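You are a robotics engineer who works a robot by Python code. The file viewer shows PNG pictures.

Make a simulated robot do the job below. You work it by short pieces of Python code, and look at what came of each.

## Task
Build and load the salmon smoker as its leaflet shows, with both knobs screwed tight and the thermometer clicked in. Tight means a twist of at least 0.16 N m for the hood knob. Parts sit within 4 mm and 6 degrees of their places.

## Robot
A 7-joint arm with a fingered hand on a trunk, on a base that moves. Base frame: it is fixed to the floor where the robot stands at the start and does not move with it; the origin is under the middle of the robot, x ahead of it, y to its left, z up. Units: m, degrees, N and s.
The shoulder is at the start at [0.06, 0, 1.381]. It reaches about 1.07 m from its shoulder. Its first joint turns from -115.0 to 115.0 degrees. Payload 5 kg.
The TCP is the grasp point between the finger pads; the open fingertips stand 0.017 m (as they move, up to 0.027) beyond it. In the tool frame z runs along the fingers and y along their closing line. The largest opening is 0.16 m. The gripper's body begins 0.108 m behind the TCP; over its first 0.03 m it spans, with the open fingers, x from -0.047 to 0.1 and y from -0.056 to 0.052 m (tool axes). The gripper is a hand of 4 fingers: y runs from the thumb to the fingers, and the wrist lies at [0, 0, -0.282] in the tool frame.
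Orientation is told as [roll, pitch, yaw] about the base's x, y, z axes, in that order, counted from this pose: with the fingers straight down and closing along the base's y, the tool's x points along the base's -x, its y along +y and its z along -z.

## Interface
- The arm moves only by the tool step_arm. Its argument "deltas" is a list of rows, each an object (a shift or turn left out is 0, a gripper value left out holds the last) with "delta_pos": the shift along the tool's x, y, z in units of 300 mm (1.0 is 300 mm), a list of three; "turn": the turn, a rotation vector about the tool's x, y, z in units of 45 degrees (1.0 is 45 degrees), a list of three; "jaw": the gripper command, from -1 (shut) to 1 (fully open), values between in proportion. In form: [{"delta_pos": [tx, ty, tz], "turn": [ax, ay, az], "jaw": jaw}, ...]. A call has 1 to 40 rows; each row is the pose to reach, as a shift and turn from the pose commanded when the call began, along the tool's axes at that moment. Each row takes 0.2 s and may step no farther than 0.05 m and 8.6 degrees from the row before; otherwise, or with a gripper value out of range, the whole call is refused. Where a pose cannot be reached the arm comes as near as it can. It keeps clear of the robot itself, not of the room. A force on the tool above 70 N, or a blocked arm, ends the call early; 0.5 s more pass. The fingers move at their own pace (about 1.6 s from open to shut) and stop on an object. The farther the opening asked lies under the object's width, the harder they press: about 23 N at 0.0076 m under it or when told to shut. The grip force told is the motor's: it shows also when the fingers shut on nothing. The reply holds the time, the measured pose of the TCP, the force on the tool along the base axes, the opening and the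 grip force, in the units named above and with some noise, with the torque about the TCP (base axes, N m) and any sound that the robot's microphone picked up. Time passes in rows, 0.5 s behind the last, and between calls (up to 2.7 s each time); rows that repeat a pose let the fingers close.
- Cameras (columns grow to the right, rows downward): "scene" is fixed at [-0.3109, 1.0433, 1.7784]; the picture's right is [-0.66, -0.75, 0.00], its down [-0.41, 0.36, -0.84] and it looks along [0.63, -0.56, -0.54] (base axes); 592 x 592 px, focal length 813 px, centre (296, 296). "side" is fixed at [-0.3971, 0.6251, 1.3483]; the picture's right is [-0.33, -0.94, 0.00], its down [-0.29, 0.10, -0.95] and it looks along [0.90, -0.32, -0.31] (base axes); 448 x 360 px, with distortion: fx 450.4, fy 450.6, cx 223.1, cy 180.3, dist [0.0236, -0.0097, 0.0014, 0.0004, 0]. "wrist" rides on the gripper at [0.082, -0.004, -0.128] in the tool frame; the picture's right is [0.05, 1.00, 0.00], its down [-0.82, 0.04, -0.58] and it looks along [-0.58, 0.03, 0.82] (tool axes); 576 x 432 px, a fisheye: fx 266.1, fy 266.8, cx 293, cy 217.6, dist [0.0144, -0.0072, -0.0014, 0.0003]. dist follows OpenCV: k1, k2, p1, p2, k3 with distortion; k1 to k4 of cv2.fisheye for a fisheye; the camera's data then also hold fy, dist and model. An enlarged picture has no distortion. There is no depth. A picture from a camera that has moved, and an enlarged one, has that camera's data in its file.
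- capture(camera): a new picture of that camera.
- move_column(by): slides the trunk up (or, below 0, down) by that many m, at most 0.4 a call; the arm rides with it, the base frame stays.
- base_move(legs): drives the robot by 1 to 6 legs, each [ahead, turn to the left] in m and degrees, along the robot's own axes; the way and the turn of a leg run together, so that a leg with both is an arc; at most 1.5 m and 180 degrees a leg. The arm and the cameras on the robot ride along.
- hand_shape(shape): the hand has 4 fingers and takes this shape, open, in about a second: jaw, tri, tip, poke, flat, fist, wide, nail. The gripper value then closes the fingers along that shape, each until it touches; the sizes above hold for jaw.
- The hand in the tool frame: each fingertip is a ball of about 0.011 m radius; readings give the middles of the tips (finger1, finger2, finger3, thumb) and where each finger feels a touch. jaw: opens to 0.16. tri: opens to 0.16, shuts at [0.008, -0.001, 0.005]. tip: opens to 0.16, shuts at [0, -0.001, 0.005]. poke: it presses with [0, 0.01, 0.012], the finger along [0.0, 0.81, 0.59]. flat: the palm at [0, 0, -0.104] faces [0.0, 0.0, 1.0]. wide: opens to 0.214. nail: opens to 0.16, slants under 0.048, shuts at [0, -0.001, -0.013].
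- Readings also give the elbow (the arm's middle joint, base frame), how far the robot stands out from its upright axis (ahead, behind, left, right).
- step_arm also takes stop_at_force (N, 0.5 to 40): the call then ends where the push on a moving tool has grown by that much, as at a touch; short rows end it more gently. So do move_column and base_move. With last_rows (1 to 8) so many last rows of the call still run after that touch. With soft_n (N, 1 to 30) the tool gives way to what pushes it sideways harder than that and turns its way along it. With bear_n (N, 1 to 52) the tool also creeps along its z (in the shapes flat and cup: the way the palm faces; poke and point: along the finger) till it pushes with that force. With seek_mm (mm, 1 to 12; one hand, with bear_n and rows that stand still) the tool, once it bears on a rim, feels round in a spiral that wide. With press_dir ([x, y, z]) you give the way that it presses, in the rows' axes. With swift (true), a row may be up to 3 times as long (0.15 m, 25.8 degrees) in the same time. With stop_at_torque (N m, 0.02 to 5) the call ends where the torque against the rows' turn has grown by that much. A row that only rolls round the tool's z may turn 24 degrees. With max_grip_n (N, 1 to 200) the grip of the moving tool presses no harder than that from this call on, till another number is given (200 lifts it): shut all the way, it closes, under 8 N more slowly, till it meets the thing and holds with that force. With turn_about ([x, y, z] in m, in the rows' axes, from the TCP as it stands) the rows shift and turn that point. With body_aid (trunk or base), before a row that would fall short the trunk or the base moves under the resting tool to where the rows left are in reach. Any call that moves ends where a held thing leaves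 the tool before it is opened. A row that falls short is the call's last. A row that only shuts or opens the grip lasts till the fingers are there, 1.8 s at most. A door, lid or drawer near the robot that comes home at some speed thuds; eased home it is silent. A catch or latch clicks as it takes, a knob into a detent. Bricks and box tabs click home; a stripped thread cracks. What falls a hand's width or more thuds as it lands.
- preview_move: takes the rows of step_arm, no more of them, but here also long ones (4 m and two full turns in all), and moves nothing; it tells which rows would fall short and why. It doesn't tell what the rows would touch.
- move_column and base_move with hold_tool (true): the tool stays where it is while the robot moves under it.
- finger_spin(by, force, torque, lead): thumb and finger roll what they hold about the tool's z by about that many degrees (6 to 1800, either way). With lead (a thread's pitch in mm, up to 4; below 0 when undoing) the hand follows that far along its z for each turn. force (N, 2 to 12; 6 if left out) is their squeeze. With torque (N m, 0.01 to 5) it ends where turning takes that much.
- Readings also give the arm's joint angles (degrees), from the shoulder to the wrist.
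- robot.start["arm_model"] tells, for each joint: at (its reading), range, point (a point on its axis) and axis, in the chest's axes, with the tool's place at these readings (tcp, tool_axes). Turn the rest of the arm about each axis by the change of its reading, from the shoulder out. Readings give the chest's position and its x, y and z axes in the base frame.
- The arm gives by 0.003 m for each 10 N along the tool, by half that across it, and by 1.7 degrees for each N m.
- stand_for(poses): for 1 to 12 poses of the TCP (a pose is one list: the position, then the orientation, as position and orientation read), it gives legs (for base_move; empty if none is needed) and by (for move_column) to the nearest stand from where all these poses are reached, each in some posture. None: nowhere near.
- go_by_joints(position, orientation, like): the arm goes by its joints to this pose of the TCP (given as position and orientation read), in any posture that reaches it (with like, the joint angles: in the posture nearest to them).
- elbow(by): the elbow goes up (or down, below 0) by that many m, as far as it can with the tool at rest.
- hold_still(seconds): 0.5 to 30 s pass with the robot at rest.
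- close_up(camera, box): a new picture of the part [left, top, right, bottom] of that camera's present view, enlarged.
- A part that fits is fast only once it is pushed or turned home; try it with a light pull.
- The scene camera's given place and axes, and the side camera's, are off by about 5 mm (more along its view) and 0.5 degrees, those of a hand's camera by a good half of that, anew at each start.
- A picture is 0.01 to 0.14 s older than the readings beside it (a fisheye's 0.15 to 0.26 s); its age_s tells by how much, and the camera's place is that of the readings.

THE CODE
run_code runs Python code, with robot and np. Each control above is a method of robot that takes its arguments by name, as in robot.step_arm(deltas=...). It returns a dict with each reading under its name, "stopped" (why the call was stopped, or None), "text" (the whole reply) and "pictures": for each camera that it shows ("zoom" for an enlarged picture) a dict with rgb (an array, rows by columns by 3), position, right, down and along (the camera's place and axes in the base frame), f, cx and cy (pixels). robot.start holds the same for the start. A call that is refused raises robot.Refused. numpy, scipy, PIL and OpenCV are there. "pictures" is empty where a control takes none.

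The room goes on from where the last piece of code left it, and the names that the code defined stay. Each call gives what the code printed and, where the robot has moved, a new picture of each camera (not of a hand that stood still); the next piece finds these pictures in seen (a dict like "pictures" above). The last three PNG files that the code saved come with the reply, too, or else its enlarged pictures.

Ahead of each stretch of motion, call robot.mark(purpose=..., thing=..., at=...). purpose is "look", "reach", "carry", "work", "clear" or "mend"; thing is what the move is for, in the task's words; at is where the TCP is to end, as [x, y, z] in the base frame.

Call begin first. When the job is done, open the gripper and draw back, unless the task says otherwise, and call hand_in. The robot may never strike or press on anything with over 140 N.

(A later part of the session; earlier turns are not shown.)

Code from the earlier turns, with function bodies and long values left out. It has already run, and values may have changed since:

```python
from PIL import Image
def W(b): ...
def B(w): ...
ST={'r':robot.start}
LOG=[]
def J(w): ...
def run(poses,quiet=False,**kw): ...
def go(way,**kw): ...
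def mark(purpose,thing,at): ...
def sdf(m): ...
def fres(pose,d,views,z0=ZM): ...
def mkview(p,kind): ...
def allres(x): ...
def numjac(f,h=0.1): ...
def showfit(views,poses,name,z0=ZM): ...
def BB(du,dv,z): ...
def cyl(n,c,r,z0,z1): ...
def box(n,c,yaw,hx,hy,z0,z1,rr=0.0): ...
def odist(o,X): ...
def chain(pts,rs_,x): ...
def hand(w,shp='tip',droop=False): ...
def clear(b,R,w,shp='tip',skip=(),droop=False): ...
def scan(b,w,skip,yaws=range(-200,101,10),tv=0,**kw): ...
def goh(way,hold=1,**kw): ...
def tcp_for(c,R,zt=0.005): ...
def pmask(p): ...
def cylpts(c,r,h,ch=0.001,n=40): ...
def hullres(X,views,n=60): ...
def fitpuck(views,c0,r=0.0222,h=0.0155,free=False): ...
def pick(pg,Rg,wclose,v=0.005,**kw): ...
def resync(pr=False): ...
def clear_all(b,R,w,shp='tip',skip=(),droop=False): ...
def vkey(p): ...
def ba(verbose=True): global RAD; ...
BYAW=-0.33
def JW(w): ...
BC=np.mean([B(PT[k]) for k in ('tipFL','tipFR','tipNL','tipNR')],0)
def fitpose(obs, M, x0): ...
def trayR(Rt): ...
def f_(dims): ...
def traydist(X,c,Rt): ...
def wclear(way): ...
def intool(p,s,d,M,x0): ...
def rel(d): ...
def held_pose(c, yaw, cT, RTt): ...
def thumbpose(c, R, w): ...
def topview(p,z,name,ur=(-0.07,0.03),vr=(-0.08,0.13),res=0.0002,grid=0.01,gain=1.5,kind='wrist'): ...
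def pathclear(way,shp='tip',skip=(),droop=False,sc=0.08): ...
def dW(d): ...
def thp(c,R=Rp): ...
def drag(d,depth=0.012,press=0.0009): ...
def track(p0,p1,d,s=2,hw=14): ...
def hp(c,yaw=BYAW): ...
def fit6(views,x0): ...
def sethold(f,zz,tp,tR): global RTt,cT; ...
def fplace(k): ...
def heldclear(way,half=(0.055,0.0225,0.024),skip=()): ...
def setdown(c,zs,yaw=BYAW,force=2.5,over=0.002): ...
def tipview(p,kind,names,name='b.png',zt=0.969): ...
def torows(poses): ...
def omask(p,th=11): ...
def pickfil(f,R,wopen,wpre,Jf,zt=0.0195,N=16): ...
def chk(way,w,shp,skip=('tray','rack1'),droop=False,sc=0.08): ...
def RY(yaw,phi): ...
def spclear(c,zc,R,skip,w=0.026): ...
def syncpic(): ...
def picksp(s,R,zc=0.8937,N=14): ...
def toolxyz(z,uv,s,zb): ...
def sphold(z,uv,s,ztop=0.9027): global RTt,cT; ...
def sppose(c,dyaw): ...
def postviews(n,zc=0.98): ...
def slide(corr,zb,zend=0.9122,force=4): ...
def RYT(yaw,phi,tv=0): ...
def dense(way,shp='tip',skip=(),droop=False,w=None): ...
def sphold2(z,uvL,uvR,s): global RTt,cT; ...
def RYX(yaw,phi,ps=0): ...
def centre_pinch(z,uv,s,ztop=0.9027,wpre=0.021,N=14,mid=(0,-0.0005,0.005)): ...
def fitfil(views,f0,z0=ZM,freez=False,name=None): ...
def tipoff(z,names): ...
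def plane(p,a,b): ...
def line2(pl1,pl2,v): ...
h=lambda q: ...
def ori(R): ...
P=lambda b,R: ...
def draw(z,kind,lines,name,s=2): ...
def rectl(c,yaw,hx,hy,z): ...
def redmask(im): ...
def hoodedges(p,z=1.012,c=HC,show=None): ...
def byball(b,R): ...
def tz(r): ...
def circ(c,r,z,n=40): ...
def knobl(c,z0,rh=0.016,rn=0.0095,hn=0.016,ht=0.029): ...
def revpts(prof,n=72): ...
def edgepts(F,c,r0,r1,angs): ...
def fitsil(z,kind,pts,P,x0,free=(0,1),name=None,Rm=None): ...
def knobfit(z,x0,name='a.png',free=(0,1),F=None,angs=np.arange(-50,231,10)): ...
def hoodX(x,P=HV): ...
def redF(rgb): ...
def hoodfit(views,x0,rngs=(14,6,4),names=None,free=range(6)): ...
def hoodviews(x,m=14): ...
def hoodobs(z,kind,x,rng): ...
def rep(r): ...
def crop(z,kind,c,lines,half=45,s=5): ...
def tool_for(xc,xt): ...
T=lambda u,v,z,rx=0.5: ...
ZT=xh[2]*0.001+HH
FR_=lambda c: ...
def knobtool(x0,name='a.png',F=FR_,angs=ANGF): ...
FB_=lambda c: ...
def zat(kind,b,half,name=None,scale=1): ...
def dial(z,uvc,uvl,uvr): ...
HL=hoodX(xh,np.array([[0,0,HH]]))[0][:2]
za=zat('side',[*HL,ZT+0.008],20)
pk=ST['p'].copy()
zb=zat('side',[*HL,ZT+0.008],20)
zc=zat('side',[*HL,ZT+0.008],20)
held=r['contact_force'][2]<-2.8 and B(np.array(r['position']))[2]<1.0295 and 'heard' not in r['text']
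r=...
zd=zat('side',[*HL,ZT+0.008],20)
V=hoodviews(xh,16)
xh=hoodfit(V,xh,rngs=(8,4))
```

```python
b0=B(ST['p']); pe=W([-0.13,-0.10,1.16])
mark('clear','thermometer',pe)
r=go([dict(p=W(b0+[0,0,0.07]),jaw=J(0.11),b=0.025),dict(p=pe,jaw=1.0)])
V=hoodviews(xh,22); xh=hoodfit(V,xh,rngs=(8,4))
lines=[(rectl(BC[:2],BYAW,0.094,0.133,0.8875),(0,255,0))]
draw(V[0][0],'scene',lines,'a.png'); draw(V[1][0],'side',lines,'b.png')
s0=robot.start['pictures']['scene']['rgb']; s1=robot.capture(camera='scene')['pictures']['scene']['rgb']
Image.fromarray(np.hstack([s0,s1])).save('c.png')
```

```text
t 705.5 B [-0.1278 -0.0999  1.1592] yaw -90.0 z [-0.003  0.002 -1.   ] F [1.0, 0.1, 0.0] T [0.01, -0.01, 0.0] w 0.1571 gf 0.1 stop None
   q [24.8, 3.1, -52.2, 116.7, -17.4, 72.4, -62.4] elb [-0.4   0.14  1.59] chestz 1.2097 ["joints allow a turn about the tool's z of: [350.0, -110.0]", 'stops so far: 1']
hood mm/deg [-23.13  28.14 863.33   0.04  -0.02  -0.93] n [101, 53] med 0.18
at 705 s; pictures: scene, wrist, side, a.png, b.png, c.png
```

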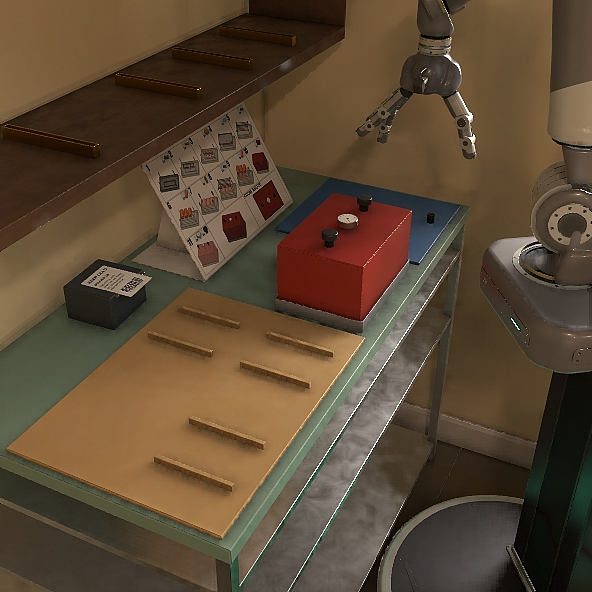

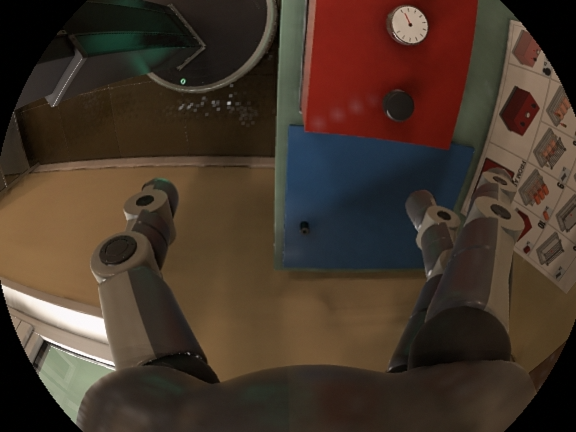

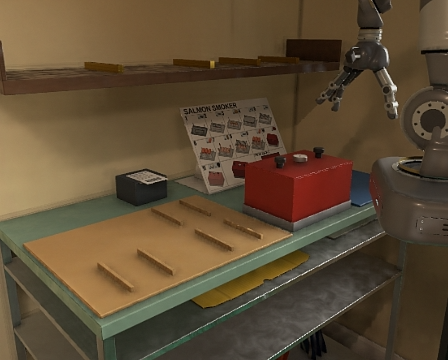

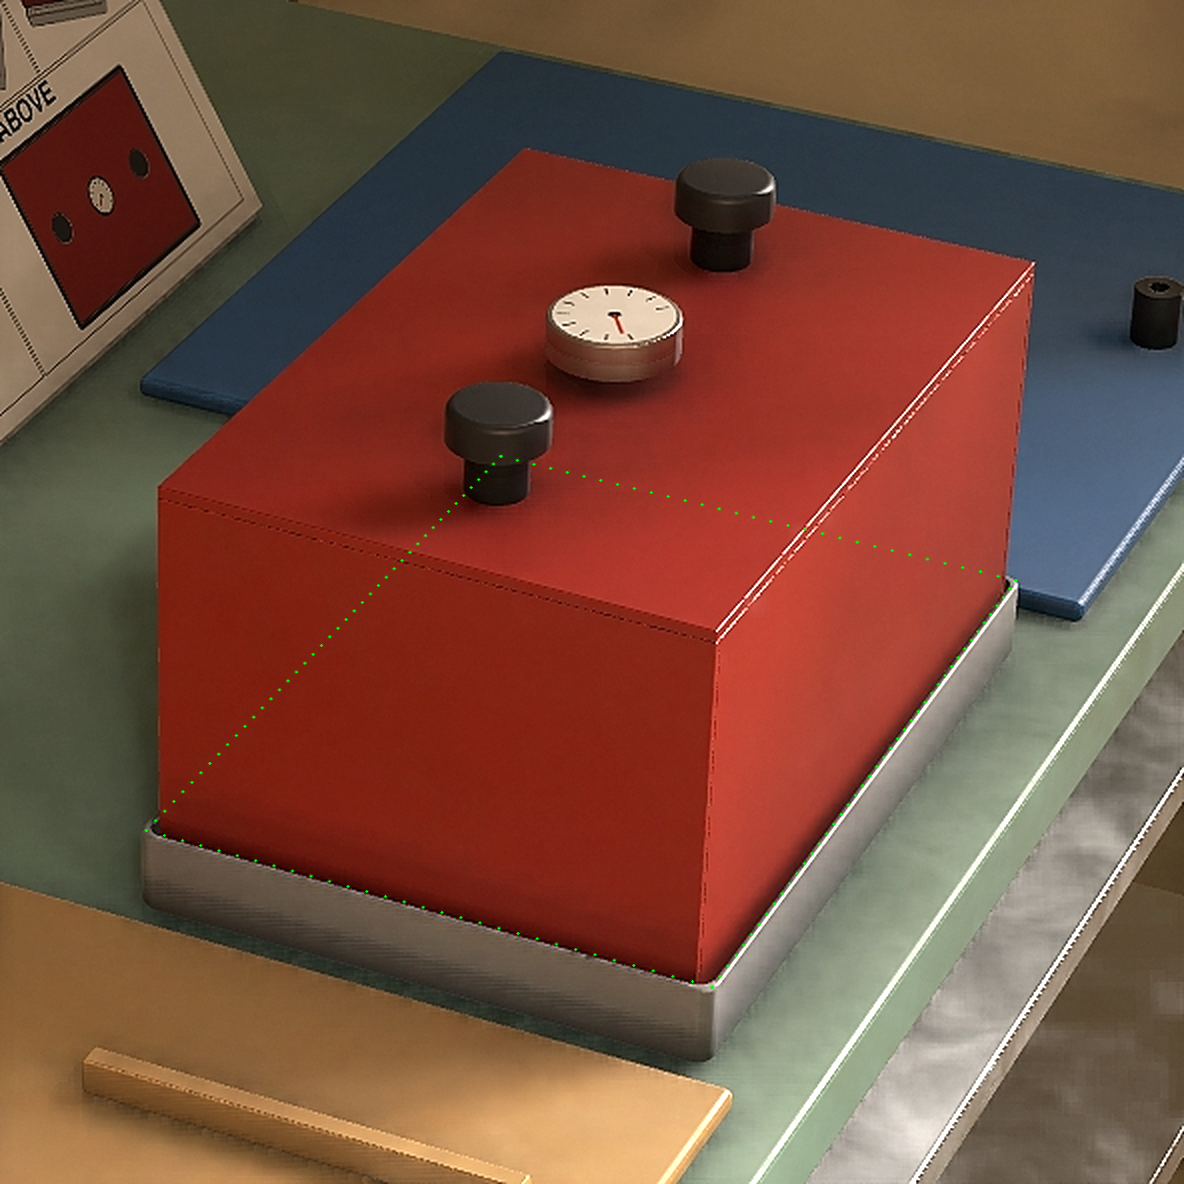

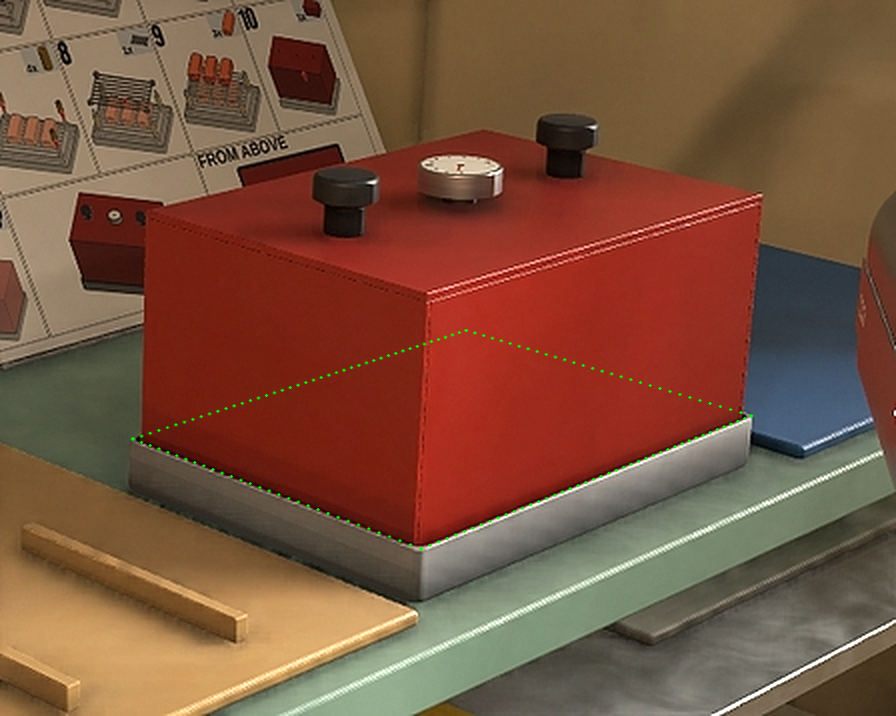

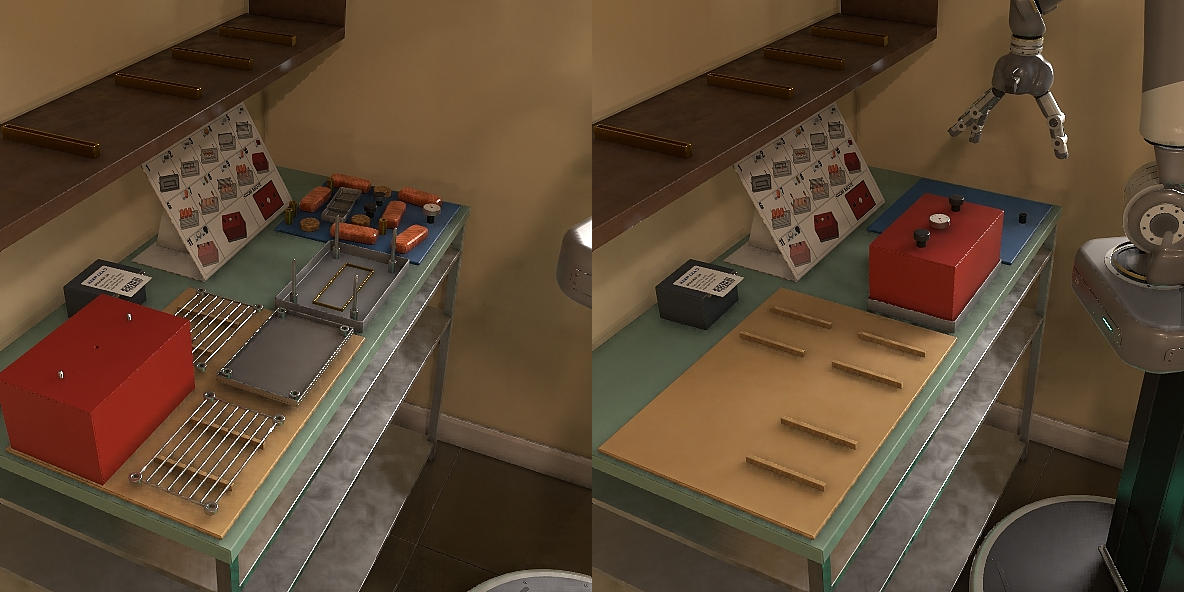

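Request:
hand_in()

```text
Handed in.
```

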